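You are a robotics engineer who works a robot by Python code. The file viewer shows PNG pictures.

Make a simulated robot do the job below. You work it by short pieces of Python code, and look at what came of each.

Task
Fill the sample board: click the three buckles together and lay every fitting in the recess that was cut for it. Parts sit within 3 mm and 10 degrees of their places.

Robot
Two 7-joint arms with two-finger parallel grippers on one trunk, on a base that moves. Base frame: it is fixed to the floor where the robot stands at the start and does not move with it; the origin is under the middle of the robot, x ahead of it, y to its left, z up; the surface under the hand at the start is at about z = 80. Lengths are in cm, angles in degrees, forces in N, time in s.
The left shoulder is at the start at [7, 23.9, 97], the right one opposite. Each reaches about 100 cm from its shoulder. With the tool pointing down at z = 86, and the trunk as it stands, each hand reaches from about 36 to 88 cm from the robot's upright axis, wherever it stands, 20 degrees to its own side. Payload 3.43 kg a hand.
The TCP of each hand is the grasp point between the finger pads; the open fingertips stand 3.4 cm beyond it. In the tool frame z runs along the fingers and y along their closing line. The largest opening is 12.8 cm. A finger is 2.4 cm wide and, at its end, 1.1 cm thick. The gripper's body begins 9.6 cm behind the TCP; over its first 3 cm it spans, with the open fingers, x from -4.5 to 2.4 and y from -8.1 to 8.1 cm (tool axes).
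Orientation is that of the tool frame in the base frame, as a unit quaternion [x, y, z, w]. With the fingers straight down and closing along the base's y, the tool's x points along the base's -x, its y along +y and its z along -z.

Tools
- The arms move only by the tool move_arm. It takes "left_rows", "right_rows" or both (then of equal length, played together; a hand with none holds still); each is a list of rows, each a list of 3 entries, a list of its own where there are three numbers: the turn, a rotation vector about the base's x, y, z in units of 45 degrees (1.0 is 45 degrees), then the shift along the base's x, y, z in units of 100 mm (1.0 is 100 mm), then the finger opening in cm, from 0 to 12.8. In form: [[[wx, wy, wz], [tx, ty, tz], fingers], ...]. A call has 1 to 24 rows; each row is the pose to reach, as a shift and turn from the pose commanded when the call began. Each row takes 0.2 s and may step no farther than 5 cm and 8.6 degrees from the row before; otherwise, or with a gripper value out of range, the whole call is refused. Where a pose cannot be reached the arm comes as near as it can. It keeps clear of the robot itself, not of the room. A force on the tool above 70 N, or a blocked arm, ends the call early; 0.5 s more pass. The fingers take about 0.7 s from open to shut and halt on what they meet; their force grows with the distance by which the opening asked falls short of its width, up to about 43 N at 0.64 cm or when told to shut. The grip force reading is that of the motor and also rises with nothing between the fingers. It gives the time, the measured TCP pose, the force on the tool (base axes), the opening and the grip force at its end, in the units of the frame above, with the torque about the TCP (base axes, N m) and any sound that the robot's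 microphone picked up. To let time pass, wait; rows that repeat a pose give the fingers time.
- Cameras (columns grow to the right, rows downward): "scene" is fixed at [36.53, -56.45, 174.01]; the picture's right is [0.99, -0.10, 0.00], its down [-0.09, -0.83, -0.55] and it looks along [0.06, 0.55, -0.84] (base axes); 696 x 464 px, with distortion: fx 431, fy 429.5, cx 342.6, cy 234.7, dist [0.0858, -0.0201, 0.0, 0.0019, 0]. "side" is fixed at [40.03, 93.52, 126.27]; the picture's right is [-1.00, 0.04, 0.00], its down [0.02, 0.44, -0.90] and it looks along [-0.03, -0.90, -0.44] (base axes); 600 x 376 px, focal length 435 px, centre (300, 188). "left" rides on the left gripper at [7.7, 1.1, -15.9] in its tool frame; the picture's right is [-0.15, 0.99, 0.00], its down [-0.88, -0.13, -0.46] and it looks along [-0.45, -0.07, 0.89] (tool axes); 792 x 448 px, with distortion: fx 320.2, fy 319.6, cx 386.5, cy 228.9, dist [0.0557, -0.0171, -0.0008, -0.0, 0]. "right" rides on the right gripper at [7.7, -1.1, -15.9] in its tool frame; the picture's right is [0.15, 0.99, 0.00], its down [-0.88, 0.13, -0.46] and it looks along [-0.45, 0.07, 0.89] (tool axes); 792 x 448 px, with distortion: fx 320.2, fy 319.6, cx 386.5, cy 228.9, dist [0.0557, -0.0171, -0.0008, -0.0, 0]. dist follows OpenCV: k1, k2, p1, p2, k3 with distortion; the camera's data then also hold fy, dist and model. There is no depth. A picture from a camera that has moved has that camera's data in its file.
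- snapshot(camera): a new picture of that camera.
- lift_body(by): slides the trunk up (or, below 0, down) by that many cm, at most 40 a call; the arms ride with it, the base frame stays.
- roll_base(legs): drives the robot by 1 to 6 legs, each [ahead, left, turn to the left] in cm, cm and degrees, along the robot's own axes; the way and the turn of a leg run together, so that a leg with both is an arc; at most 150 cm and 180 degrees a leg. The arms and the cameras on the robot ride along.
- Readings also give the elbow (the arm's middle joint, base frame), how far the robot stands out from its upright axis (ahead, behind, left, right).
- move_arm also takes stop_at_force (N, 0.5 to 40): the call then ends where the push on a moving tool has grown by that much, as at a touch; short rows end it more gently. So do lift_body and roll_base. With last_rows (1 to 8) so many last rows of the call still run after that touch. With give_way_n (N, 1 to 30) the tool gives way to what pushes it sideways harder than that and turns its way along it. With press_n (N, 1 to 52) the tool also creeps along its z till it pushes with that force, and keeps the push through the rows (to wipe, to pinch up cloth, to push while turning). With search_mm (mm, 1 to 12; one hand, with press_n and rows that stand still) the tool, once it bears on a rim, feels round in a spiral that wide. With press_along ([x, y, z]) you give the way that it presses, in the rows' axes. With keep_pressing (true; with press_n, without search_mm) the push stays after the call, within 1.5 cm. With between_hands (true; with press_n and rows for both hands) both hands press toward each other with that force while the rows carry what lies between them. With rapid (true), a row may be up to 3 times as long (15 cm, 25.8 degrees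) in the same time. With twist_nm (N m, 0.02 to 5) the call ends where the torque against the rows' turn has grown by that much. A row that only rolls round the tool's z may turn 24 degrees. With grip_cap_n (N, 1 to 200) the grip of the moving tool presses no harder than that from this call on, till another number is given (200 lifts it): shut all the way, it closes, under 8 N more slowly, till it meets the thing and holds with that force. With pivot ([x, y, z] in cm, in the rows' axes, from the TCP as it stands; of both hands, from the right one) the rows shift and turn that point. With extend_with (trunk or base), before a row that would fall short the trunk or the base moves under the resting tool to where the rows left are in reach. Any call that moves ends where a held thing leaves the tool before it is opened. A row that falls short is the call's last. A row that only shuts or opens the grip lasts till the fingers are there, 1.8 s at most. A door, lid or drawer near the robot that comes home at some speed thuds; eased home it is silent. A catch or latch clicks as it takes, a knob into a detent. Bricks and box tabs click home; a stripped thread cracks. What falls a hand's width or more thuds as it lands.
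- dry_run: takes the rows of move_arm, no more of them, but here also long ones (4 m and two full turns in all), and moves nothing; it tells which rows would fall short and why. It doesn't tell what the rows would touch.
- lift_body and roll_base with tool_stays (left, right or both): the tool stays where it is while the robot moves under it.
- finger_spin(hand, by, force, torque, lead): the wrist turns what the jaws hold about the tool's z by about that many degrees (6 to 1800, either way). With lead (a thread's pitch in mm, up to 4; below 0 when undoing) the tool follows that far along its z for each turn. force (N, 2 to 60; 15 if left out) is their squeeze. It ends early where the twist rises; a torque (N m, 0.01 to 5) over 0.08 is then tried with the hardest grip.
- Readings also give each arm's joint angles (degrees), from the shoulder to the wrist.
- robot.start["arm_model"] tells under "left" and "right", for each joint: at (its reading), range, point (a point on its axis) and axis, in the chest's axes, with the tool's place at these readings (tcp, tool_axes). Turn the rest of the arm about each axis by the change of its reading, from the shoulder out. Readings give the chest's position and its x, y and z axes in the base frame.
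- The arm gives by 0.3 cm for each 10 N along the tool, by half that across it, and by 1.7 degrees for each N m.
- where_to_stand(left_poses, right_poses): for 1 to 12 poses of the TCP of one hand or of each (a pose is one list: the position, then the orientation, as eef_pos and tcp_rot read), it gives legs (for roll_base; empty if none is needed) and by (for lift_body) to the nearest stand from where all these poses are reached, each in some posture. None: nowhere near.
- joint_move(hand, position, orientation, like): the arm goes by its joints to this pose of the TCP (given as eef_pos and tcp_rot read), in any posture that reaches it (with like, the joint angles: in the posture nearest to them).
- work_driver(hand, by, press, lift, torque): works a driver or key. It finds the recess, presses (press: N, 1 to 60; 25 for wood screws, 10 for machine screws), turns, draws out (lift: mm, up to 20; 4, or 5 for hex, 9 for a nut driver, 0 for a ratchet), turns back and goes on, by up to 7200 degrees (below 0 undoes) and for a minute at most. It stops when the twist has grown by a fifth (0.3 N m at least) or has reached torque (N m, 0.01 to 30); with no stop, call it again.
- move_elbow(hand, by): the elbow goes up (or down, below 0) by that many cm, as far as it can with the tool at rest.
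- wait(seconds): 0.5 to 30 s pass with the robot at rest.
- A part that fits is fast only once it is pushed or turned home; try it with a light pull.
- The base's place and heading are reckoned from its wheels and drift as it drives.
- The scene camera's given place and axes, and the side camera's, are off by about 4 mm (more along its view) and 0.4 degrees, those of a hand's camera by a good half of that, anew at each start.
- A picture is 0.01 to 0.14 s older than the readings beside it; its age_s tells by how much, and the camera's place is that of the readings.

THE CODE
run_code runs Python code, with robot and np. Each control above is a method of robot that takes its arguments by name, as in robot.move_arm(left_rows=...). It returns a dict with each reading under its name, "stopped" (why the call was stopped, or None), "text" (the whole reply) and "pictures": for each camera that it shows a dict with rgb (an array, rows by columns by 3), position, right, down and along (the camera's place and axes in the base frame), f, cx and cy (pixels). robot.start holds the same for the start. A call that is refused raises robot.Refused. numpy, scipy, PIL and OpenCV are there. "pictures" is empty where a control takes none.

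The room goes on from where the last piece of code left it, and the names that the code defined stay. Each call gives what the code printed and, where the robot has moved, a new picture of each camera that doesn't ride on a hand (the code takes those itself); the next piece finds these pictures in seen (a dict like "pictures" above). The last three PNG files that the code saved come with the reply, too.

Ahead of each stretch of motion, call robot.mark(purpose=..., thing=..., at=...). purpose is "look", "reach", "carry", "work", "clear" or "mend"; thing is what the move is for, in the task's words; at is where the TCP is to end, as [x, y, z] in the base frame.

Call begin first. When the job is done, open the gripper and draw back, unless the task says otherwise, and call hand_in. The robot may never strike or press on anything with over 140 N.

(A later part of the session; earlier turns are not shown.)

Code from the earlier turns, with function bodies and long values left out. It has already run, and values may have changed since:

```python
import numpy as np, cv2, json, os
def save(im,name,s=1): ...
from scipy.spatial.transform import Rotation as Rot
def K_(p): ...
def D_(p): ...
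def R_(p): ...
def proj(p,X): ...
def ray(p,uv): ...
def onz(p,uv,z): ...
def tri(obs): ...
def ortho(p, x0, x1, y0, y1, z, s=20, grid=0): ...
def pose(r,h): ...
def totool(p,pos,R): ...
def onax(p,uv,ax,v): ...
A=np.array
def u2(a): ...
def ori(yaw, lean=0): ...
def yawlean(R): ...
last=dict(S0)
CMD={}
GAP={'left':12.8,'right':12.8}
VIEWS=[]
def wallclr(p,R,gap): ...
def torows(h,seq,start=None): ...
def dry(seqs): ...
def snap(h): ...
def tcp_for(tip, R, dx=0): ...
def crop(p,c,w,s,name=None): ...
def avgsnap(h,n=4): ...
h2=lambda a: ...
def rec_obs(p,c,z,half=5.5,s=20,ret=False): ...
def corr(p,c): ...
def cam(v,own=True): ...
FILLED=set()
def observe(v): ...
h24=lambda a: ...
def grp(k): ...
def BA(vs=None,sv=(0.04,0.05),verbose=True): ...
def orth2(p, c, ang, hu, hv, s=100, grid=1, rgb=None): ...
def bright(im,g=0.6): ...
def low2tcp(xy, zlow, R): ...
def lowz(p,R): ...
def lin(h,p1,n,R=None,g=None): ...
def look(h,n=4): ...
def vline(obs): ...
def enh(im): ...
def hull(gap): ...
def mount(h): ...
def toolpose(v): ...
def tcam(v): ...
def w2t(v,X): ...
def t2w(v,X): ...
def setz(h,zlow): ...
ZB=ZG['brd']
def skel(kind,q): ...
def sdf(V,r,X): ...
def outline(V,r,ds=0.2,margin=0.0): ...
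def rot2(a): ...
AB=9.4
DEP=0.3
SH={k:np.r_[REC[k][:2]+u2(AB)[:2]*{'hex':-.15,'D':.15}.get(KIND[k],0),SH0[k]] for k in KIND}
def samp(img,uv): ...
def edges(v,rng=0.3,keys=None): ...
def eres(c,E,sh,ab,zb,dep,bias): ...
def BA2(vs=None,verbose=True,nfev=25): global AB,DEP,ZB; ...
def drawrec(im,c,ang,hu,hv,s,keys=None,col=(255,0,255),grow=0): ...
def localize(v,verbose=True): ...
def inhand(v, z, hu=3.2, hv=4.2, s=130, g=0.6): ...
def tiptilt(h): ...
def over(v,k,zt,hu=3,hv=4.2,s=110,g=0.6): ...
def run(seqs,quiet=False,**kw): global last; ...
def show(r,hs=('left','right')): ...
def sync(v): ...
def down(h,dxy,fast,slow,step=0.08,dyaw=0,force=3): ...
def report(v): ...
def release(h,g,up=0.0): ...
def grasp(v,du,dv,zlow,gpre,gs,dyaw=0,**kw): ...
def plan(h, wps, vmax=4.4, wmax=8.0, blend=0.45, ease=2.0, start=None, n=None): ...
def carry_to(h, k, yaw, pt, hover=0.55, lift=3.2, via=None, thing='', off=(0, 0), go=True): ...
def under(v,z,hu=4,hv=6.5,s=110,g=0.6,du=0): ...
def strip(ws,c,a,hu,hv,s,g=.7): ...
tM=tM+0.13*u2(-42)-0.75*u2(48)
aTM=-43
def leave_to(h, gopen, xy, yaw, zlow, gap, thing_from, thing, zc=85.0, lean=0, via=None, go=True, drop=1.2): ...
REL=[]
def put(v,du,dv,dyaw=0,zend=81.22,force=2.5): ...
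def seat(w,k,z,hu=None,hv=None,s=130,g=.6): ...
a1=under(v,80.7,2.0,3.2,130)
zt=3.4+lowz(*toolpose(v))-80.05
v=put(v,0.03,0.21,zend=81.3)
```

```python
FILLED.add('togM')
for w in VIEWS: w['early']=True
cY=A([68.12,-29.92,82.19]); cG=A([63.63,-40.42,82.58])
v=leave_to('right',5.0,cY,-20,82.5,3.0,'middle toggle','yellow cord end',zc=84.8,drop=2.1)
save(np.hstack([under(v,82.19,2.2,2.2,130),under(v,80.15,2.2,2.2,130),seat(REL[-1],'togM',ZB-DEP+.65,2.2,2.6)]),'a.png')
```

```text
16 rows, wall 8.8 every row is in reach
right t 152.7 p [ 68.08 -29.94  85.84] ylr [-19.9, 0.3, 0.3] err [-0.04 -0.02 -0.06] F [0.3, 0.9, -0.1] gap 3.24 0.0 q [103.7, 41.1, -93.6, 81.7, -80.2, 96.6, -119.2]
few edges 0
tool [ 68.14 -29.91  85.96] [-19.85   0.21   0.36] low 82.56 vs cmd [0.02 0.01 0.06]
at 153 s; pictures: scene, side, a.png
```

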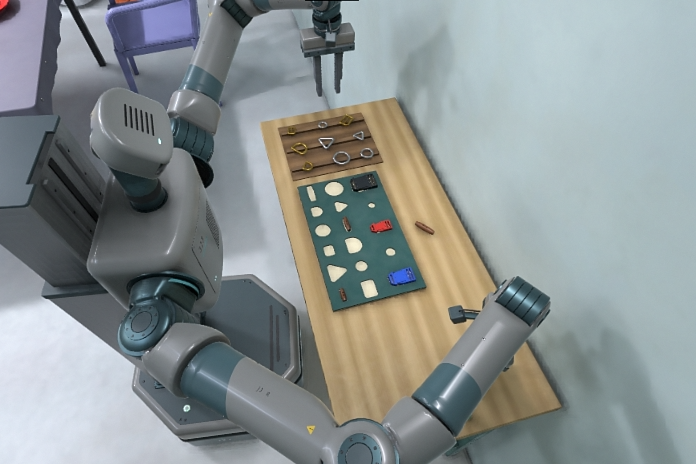

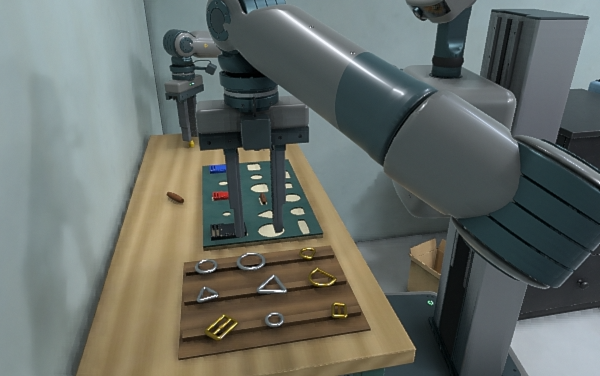

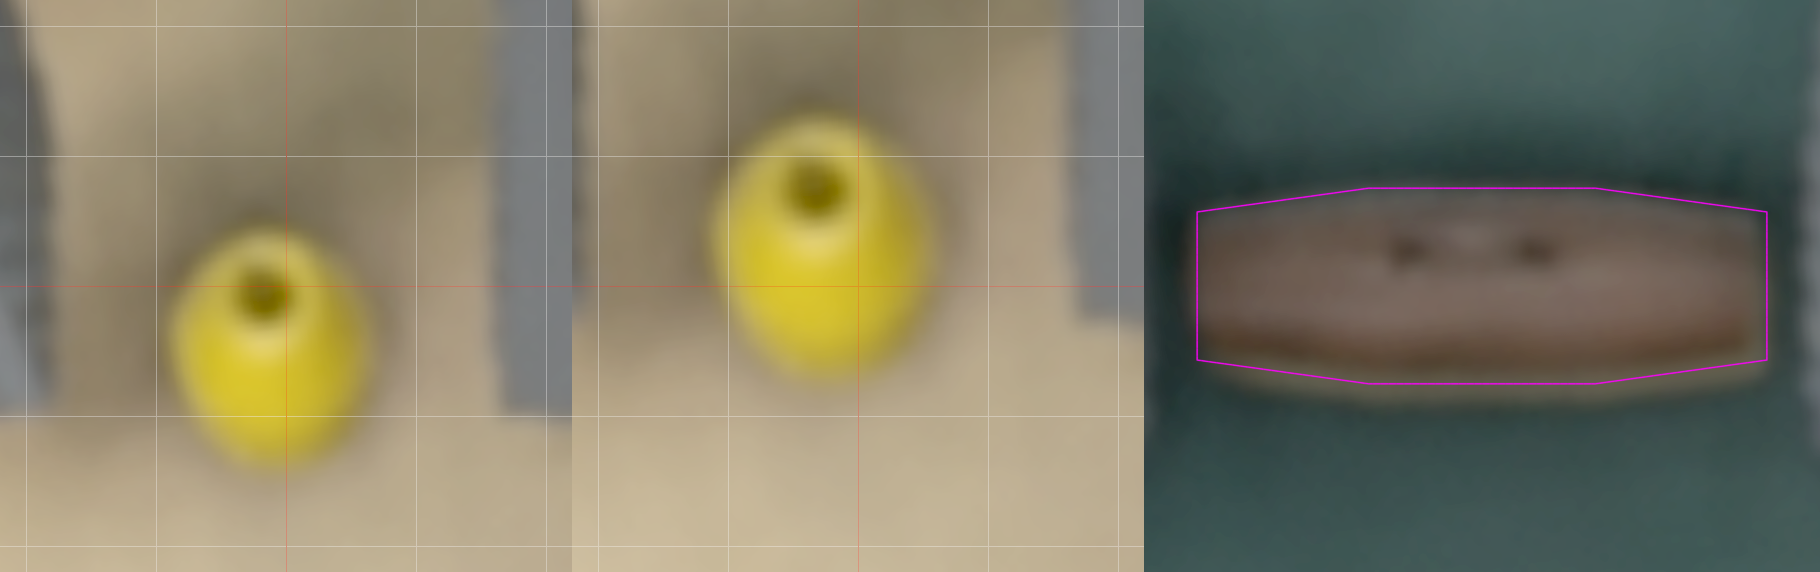

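```python
r=grasp(v,-0.07,0.1,80.55,2.5,[1.9,1.0],grip_cap_n=12)
v=look('right'); report(v); vSq=v
save(np.hstack([under(v,82.19,2.2,2.2,170),under(v,80.15,2.2,2.2,170)]),'a.png')
```

```text
right t 155.3 p [ 68.15 -29.72  83.75] ylr [-19.9, 0.5, -0.1] err [ 0.04  0.08 -0.2 ] F [-0.3, -0.3, -0.3] gap 1.5 11.5 q [102.1, 41.2, -94.0, 82.7, -81.2, 95.2, -118.5]
tool [ 68.11 -29.68  83.72] [-19.84   0.51   0.08] low 80.31 vs cmd [-0.    0.12 -0.24]
at 155 s; pictures: scene, side, a.png
```

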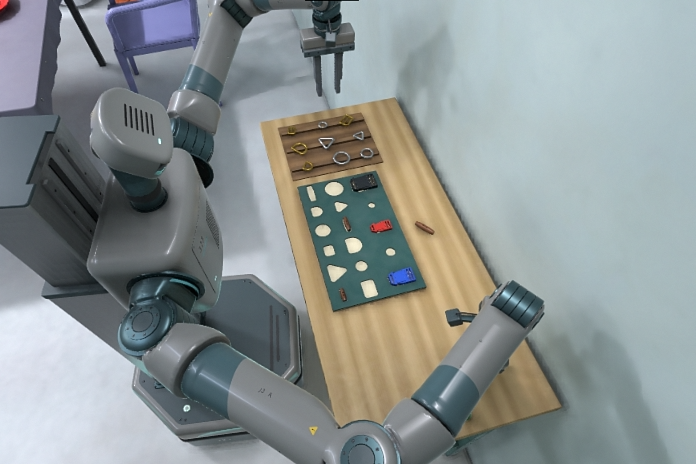

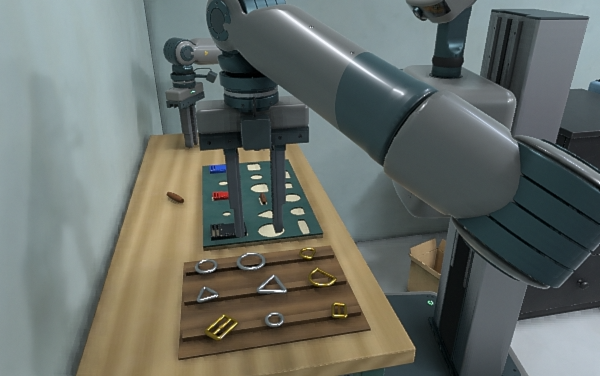

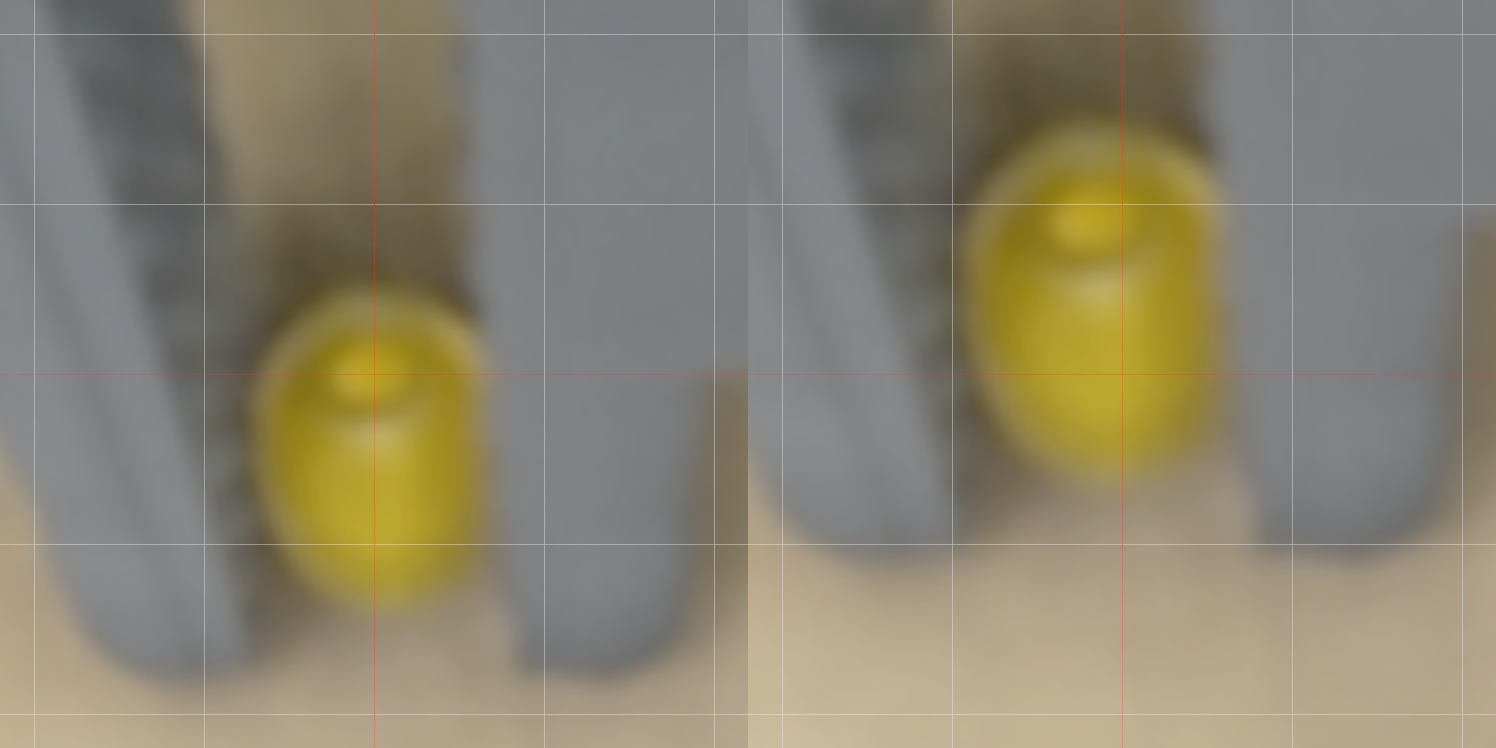

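```python
CMD['right']=(A([68.13,-29.72,83.76]),CMD['right'][1])
v=carry_to('right','yellow',-20,[0.02,0.04,3.68],lift=4.2,thing='yellow cord end')
def over(v,k,zt,hu=3,hv=4.2,s=110,g=0.6,grid=0):
    p,R=toolpose(v); z=(p+R.apply([0,0,zt]))[2]; c=np.r_[SH[k][:2],z]; a=yawlean(R)[0]
    if abs((a-AB+45)%90-45)<8: a=AB+round((a-AB)/90)*90
    im=drawrec(bright(orth2(cam(v),c,a,hu,hv,s,grid),g),c,a,hu,hv,s,[k]); cv2.drawMarker(im,(int(hv*s),int(hu*s)),(255,0,255),cv2.MARKER_CROSS,14,1); return im
save(np.hstack([over(v,'yellow',3.68-2.14,2,2,200),over(v,'yellow',3.68,2,2,200)]),'c.png')
print(t2w(v,[0.02,0.04,3.68])[:2]-SH['yellow'][:2])
```

```text
17 rows, wall 8.7 every row is in reach
right t 159.0 p [52.81 13.5  85.58] ylr [-19.9, 0.4, -0.2] err [0.09 0.15 0.15] F [-0.2, -0.6, 0.9] gap 1.5 11.2 q [106.4, -0.4, -91.8, 87.7, -73.2, 88.6, -72.5]
loc 365 med 0.10 [-0.25  0.05 -0.14 -0.08 -0.11  0.07] {'green': 28, 'ringL': 37, 'ringM': 13, 'ringS': 41, 'slL': 46, 'slS': 32, 'triL': 40, 'triS': 48, 'dL': 80}
tool [52.78 13.36 85.66] [-19.8    0.57   0.04] low 82.25 vs cmd [0.07 0.01 0.23]
[0.03186473 0.02545321]
at 159 s; pictures: scene, side, c.png
```

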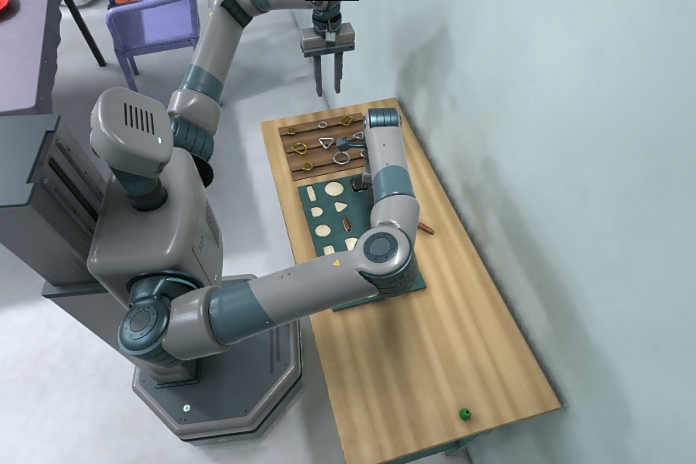

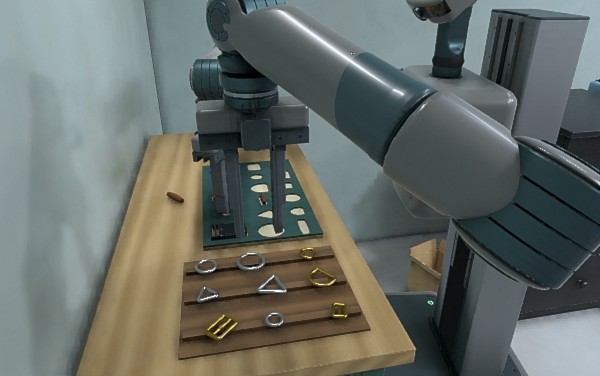

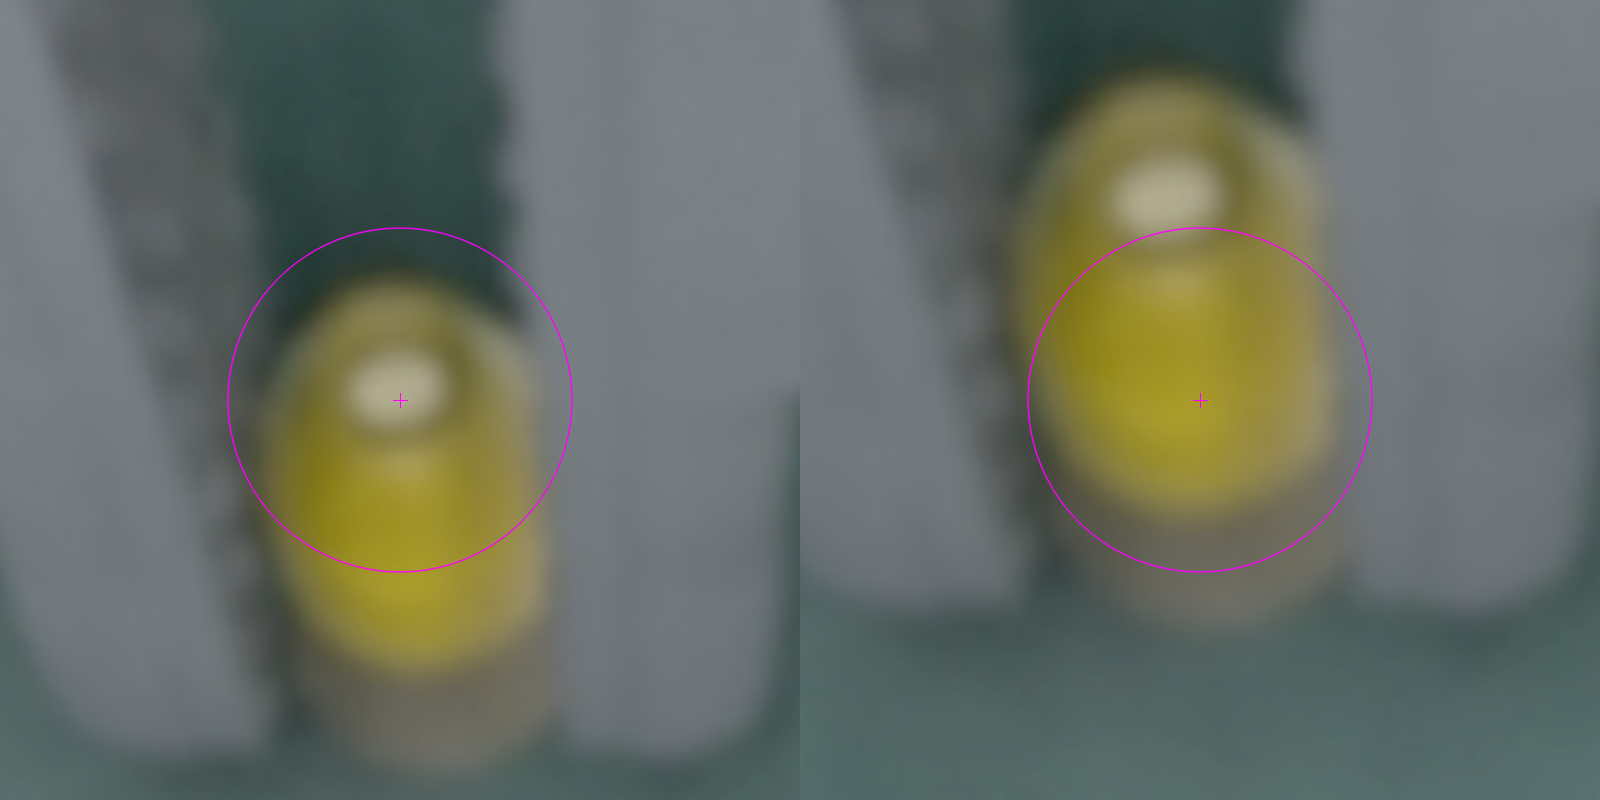

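```python
v=put(v,-0.04,-0.03,zend=81.3)
save(np.hstack([over(v,'yellow',3.68-2.14,2,2,200),over(v,'yellow',3.68,2,2,200)]),'c.png')
```

```text
right t 160.3 p [52.66 13.42 84.94] ylr [-19.9, 0.5, -0.1] err [-0.07  0.08  0.  ] F [0.1, 0.2, 0.2] gap 1.5 11.5 q [105.9, -0.3, -92.1, 88.2, -73.7, 88.1, -72.2]
   ['stopped in row 4 (right hand): the force on the tool changed by as muc']
loc 351 med 0.10 [-0.18  0.12 -0.02 -0.09 -0.03 -0.04] {'green': 27, 'ringL': 37, 'ringM': 13, 'ringS': 41, 'slL': 39, 'slS': 32, 'triL': 34, 'triS': 48, 'dL': 80}
tool [52.73 13.28 85.04] [-19.8    0.59   0.07] low 81.63 vs cmd [-0.01 -0.06  0.1 ]
at 160 s; pictures: scene, side, c.png
```

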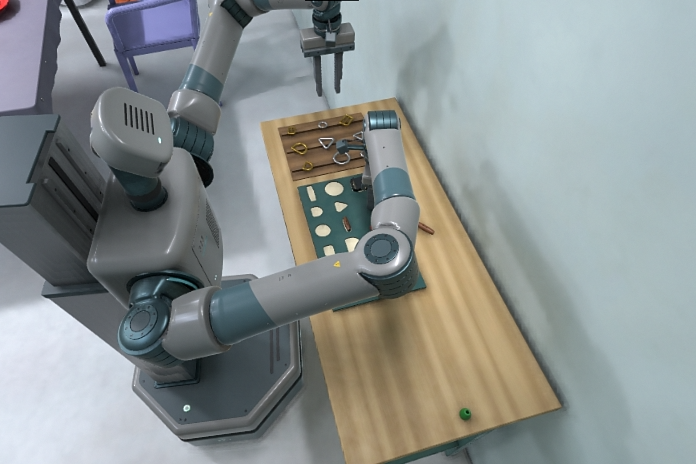

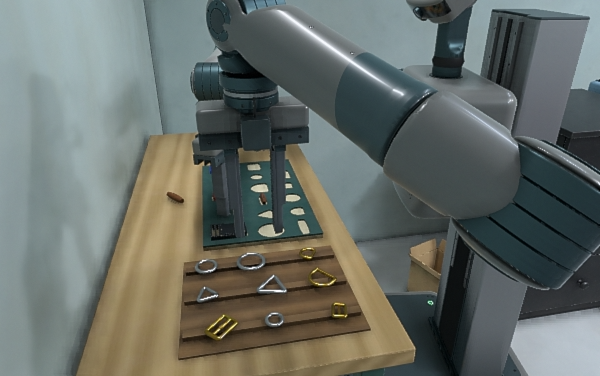

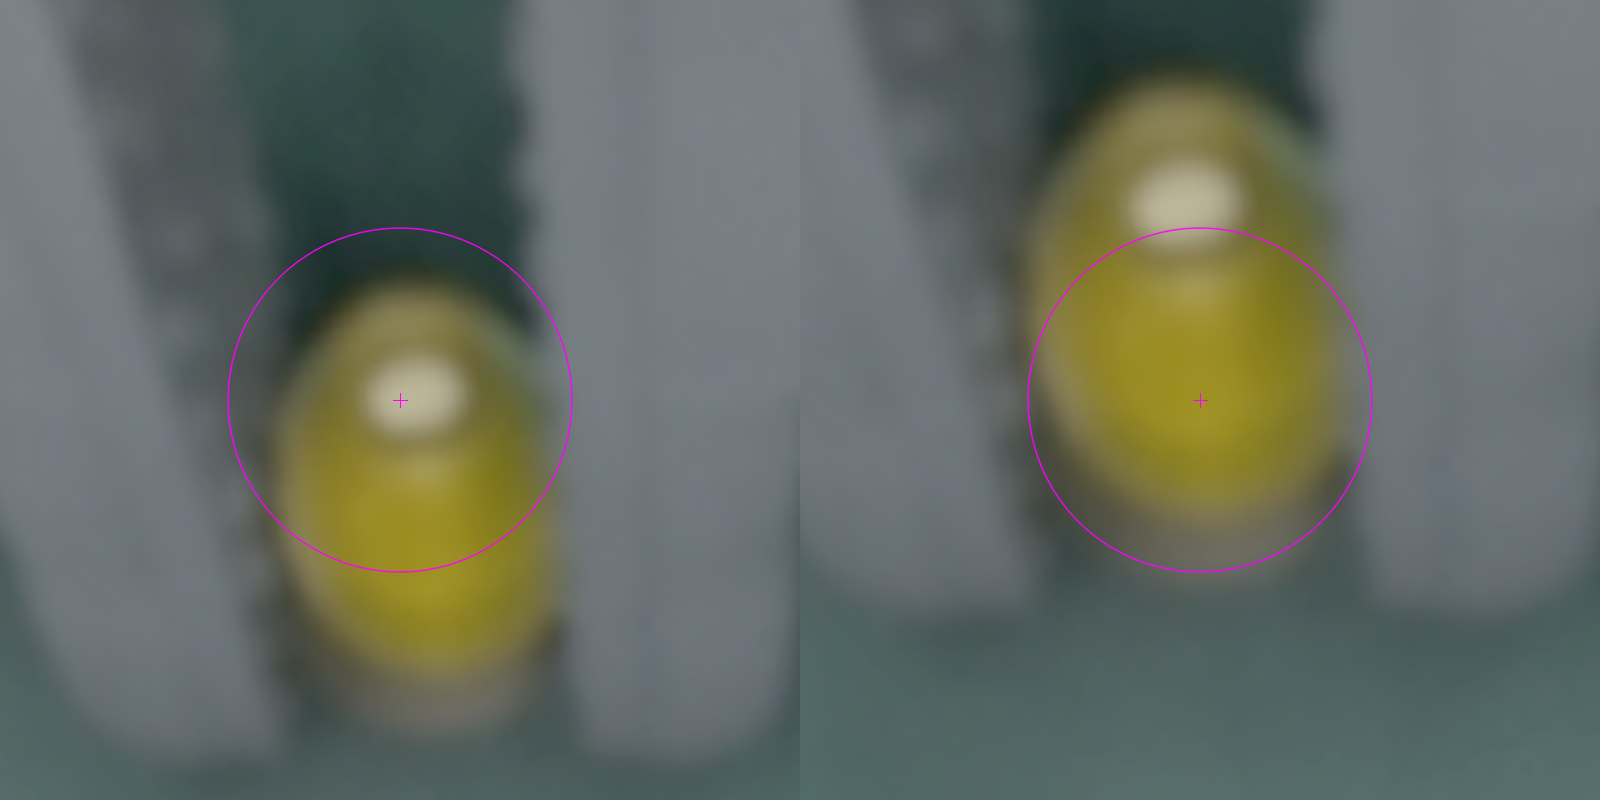

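```python
def nudge(v,du,dv,dyaw=0,depth=0.9,force=2.5):
    h=v['h']; p0,R0=CMD[h]; a=yawlean(R0)[0]; R=Rot.from_euler('z',dyaw,degrees=True)*R0; g=GAP[h]
    p1=p0+du*u2(a)+dv*u2(a+90)
    s=[(p1+[0,0,0.05],R,g)]+[(p1+[0,0,0.05-0.08*k],R,g) for k in range(1,int(depth/0.08)+1)]
    run({h:s},stop_at_force=force); w=look(h); localize(w); report(w); sync(w); return w
v=nudge(v,-0.13,0.07)
save(np.hstack([over(v,'yellow',3.68-2.14,2,2,200),over(v,'yellow',3.68,2,2,200)]),'c.png')
```

```text
right t 162.7 p [52.57 13.43 84.49] ylr [-19.9, 0.5, -0.1] err [-0.06  0.04  0.  ] F [0.6, 0.4, -0.4] gap 1.5 11.5 q [105.7, -0.4, -92.2, 88.5, -74.0, 87.9, -71.8]
   ['stopped in row 9 (right hand): the force on the tool changed by as muc']
loc 345 med 0.11 [-0.26  0.16  0.09 -0.1  -0.09  0.01] {'green': 25, 'ringL': 38, 'ringM': 14, 'ringS': 41, 'slL': 36, 'slS': 33, 'triL': 30, 'triS': 48, 'dL': 80}
tool [52.56 13.37 84.7 ] [-19.81   0.58   0.09] low 81.29 vs cmd [-0.07 -0.03  0.21]
at 163 s; pictures: scene, side, c.png
```

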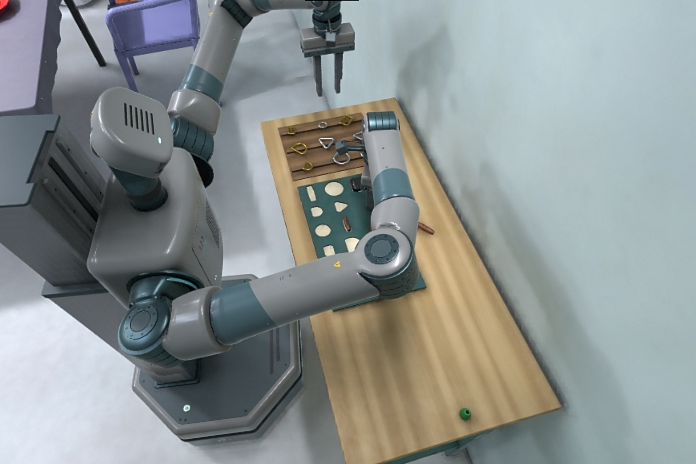

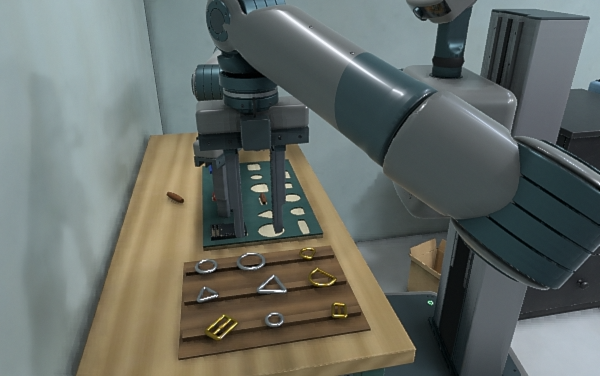

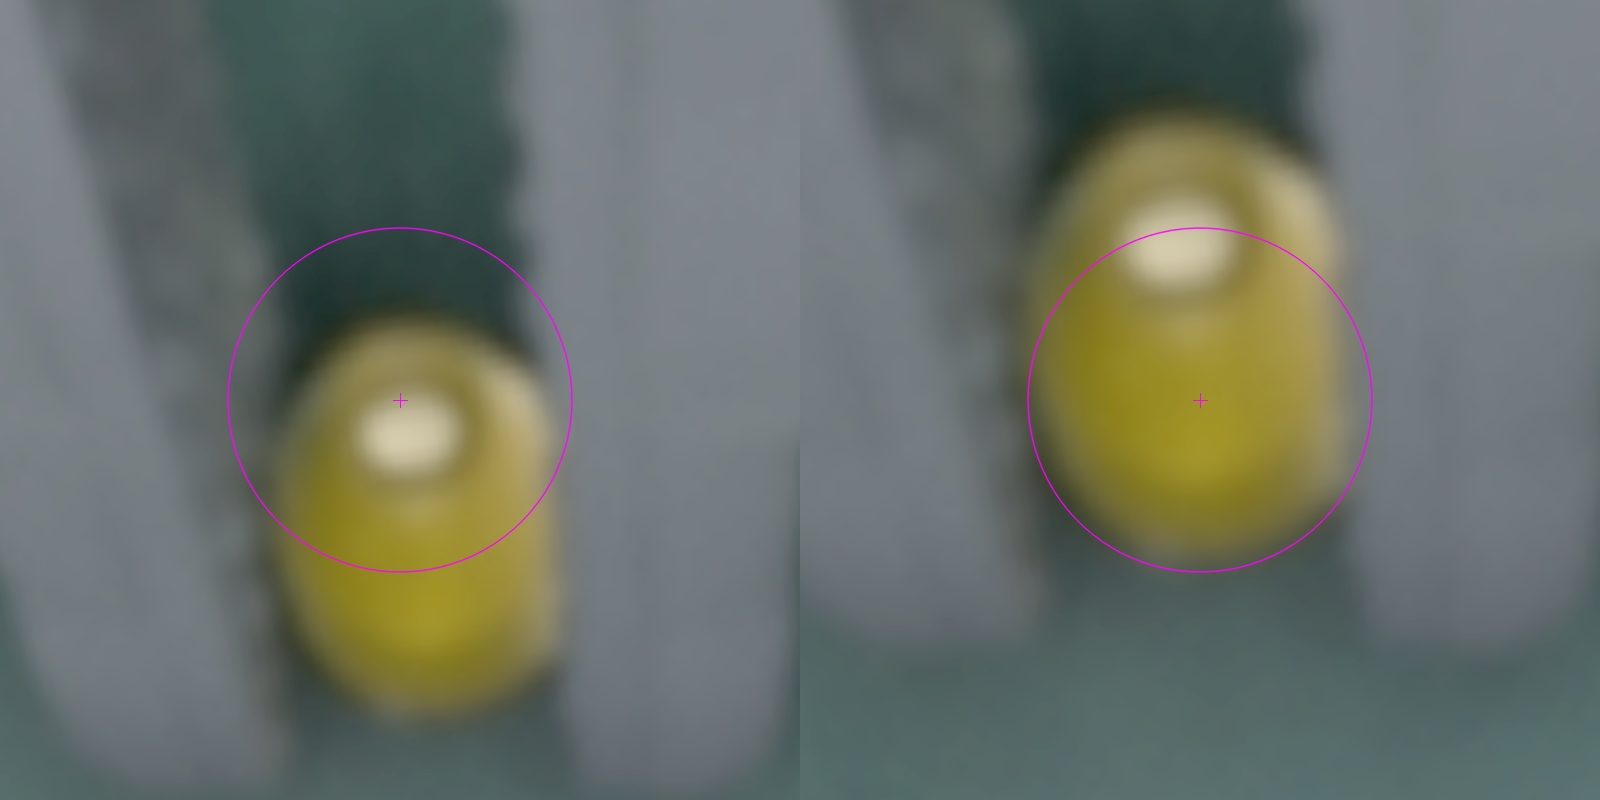

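```python
FILLED.add('yellow')
for w in VIEWS: w['early']=True
v=leave_to('right',2.8,cG,-20,82.9,3.5,'yellow cord end','green cord end',zc=85.6,drop=2.4)
save(np.hstack([under(v,82.45,2.2,2.2,130),under(v,80.15,2.2,2.2,130),seat(REL[-1],'yellow',ZB,2.2,2.2)]),'a.png')
```

```text
19 rows, wall 14.9 every row is in reach
right t 167.4 p [ 63.7  -40.37  86.18] ylr [-19.7, 0.2, -0.0] err [ 0.07  0.05 -0.12] F [0.4, 0.5, -0.4] gap 3.39 0.0 q [104.2, 53.7, -92.2, 87.7, -81.9, 99.5, -125.8]
few edges 0
tool [ 63.64 -40.37  86.15] [-19.75   0.12   0.  ] low 82.74 vs cmd [ 0.01  0.05 -0.15]
at 167 s; pictures: scene, side, a.png
```

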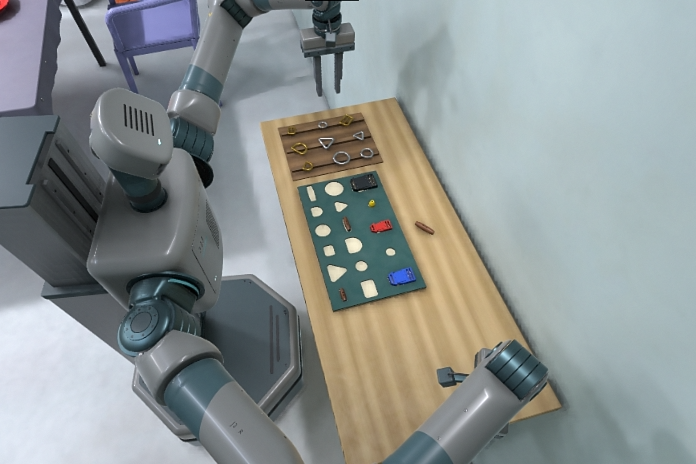

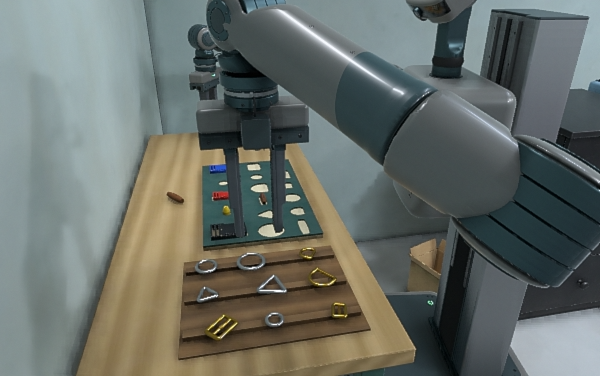

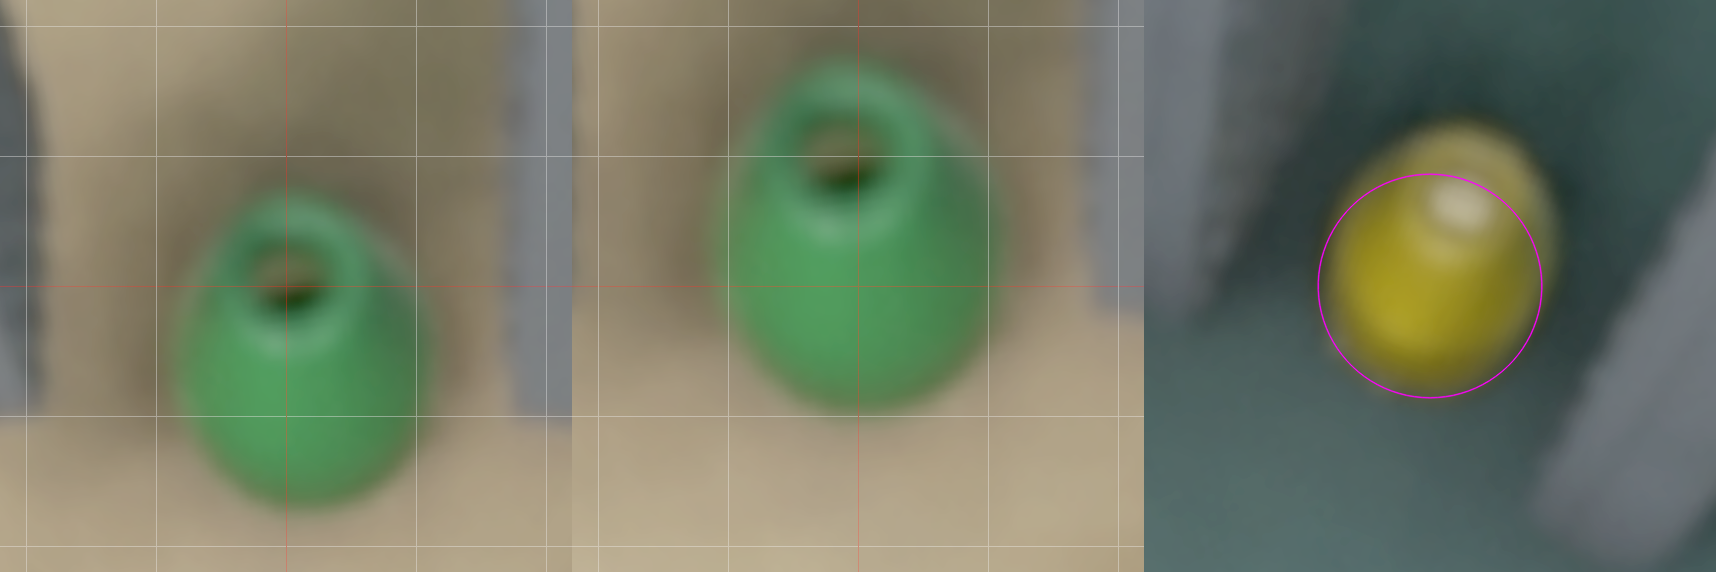

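```python
r=grasp(v,0.05,-0.07,80.45,3.0,[2.4,1.5],grip_cap_n=12)
v=look('right'); report(v); vSq=v
zl=(lowz(*toolpose(v))+lowz(*pose(last,'right'))+lowz(*CMD['right']))/3; zt=3.4+zl-80.12; print(zl,zt)
a1=under(v,80.12,2,2,200)
assert 1.85<last['right_finger_gap']<2.2
v=carry_to('right','green',-20,[0.0,0.05,zt],lift=4.2,thing='green cord end')
save(np.hstack([over(v,'green',zt-2.33,2,2,200),over(v,'green',zt,2,2,200)]),'c.png'); save(a1,'a.png')
```

```text
right t 169.4 p [ 63.59 -40.47  83.99] ylr [-19.8, 0.4, -0.2] err [-0.07 -0.01  0.14] F [-0.4, -0.5, -0.9] gap 2.14 8.6 q [103.2, 54.0, -94.1, 88.6, -82.3, 97.1, -125.5]
tool [ 63.5  -40.27  83.99] [-19.69   0.4   -0.17] low 80.58 vs cmd [-0.16  0.18  0.13]
80.53733654201393 3.8173365420139334
15 rows, wall 14.9 every row is in reach
right t 172.9 p [55.14 -1.56 85.76] ylr [-19.8, 0.3, -0.2] err [-0.11  0.23  0.19] F [-0.1, -0.3, -0.3] gap 2.1 9.1 q [105.4, 18.8, -91.4, 100.9, -74.9, 90.8, -78.2]
loc 181 med 0.09 [-0.24  0.12 -0.16 -0.04 -0.12 -0.03] {'ringS': 41, 'slL': 68, 'triL': 8, 'dL': 64}
tool [55.2  -1.73 85.75] [-19.73   0.29  -0.08] low 82.34 vs cmd [-0.06  0.06  0.18]
at 173 s; pictures: scene, side, c.png, a.png
```

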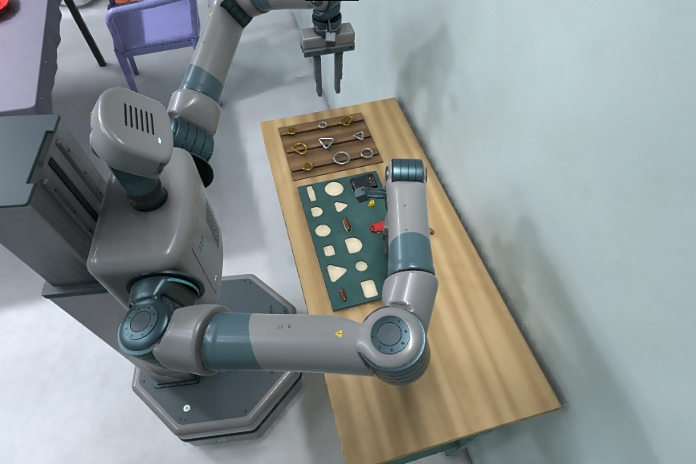

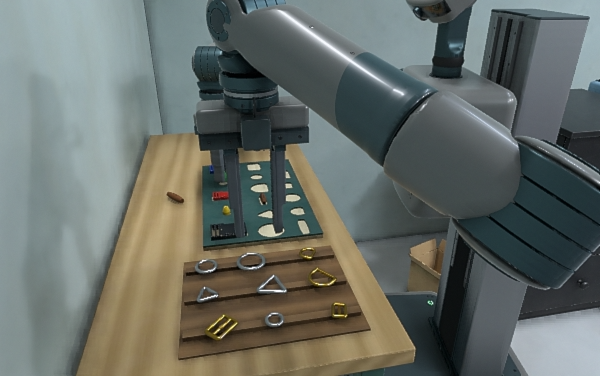

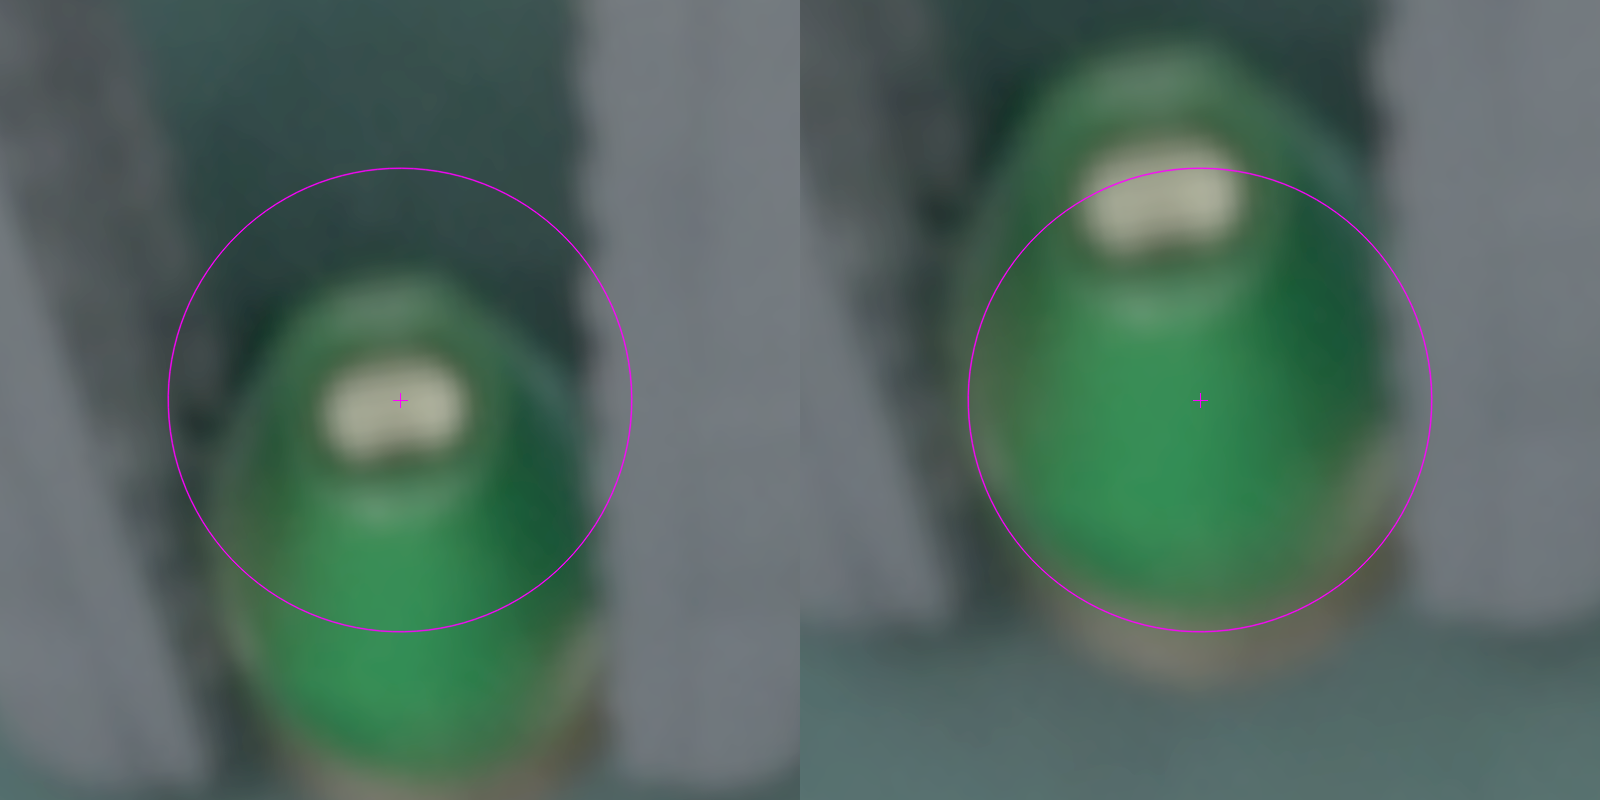

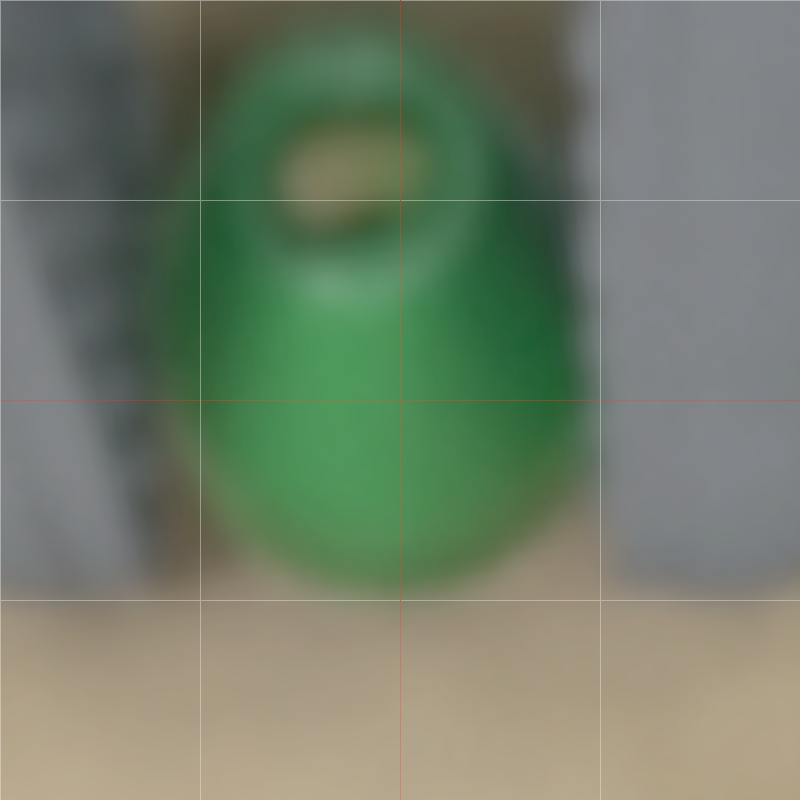

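```python
v=put(v,0.0,-0.05,zend=81.3)
save(np.hstack([over(v,'green',zt-2.33,2,2,200),over(v,'green',zt,2,2,200)]),'c.png')
```

```text
right t 174.7 p [55.13 -1.7  84.96] ylr [-19.7, 0.5, -0.1] err [-0.05  0.07  0.  ] F [-2.9, 0.0, 0.2] gap 2.1 8.4 q [104.7, 19.0, -91.6, 101.0, -75.4, 90.4, -78.2]
   ['stopped in row 6 (right hand): the force on the tool changed by as muc']
loc 178 med 0.08 [-0.25  0.09 -0.03 -0.03 -0.08 -0.07] {'ringS': 41, 'slL': 68, 'triL': 6, 'dL': 63}
tool [55.23 -1.79 85.07] [-19.74   0.46   0.04] low 81.66 vs cmd [ 0.05 -0.02  0.11]
at 175 s; pictures: scene, side, c.png
```

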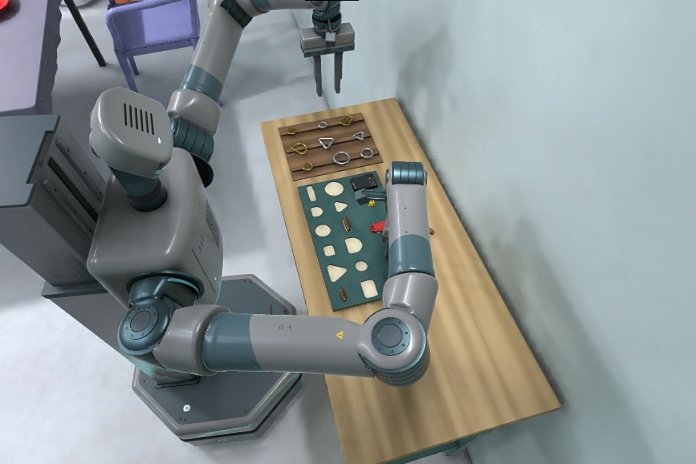

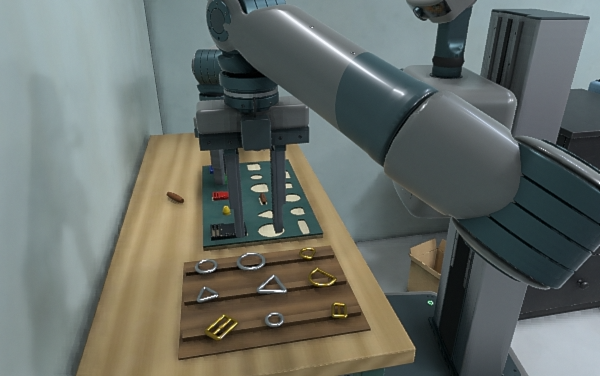

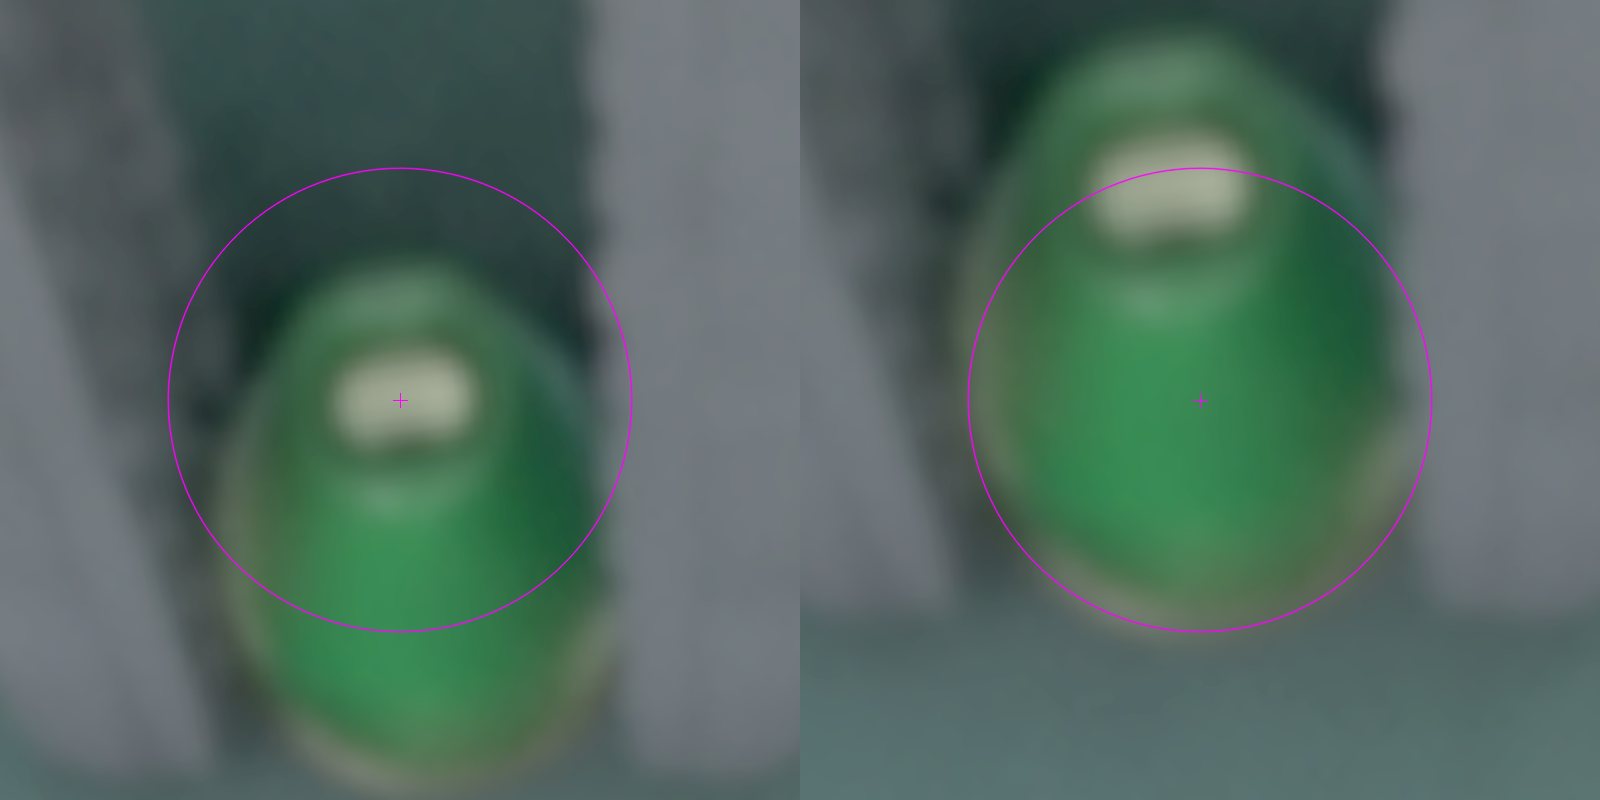

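```python
v=nudge(v,-0.11,-0.01)
save(np.hstack([over(v,'green',zt-2.33,2,2,200),over(v,'green',zt,2,2,200)]),'c.png')
```

```text
right t 176.8 p [55.14 -1.69 84.78] ylr [-19.7, 0.2, -0.2] err [0.02 0.08 0.  ] F [0.2, 0.7, 0.6] gap 2.1 8.7 q [104.6, 19.1, -91.6, 101.6, -75.8, 90.2, -77.8]
   ['stopped in row 8 (right hand): the force on the tool changed by as muc']
loc 184 med 0.09 [-0.21  0.06 -0.04 -0.09 -0.05 -0.  ] {'green': 3, 'ringS': 41, 'slL': 68, 'triL': 8, 'dL': 64}
tool [55.09 -1.83 84.83] [-19.74   0.31   0.07] low 81.43 vs cmd [-0.03 -0.07  0.05]
at 177 s; pictures: scene, side, c.png
```

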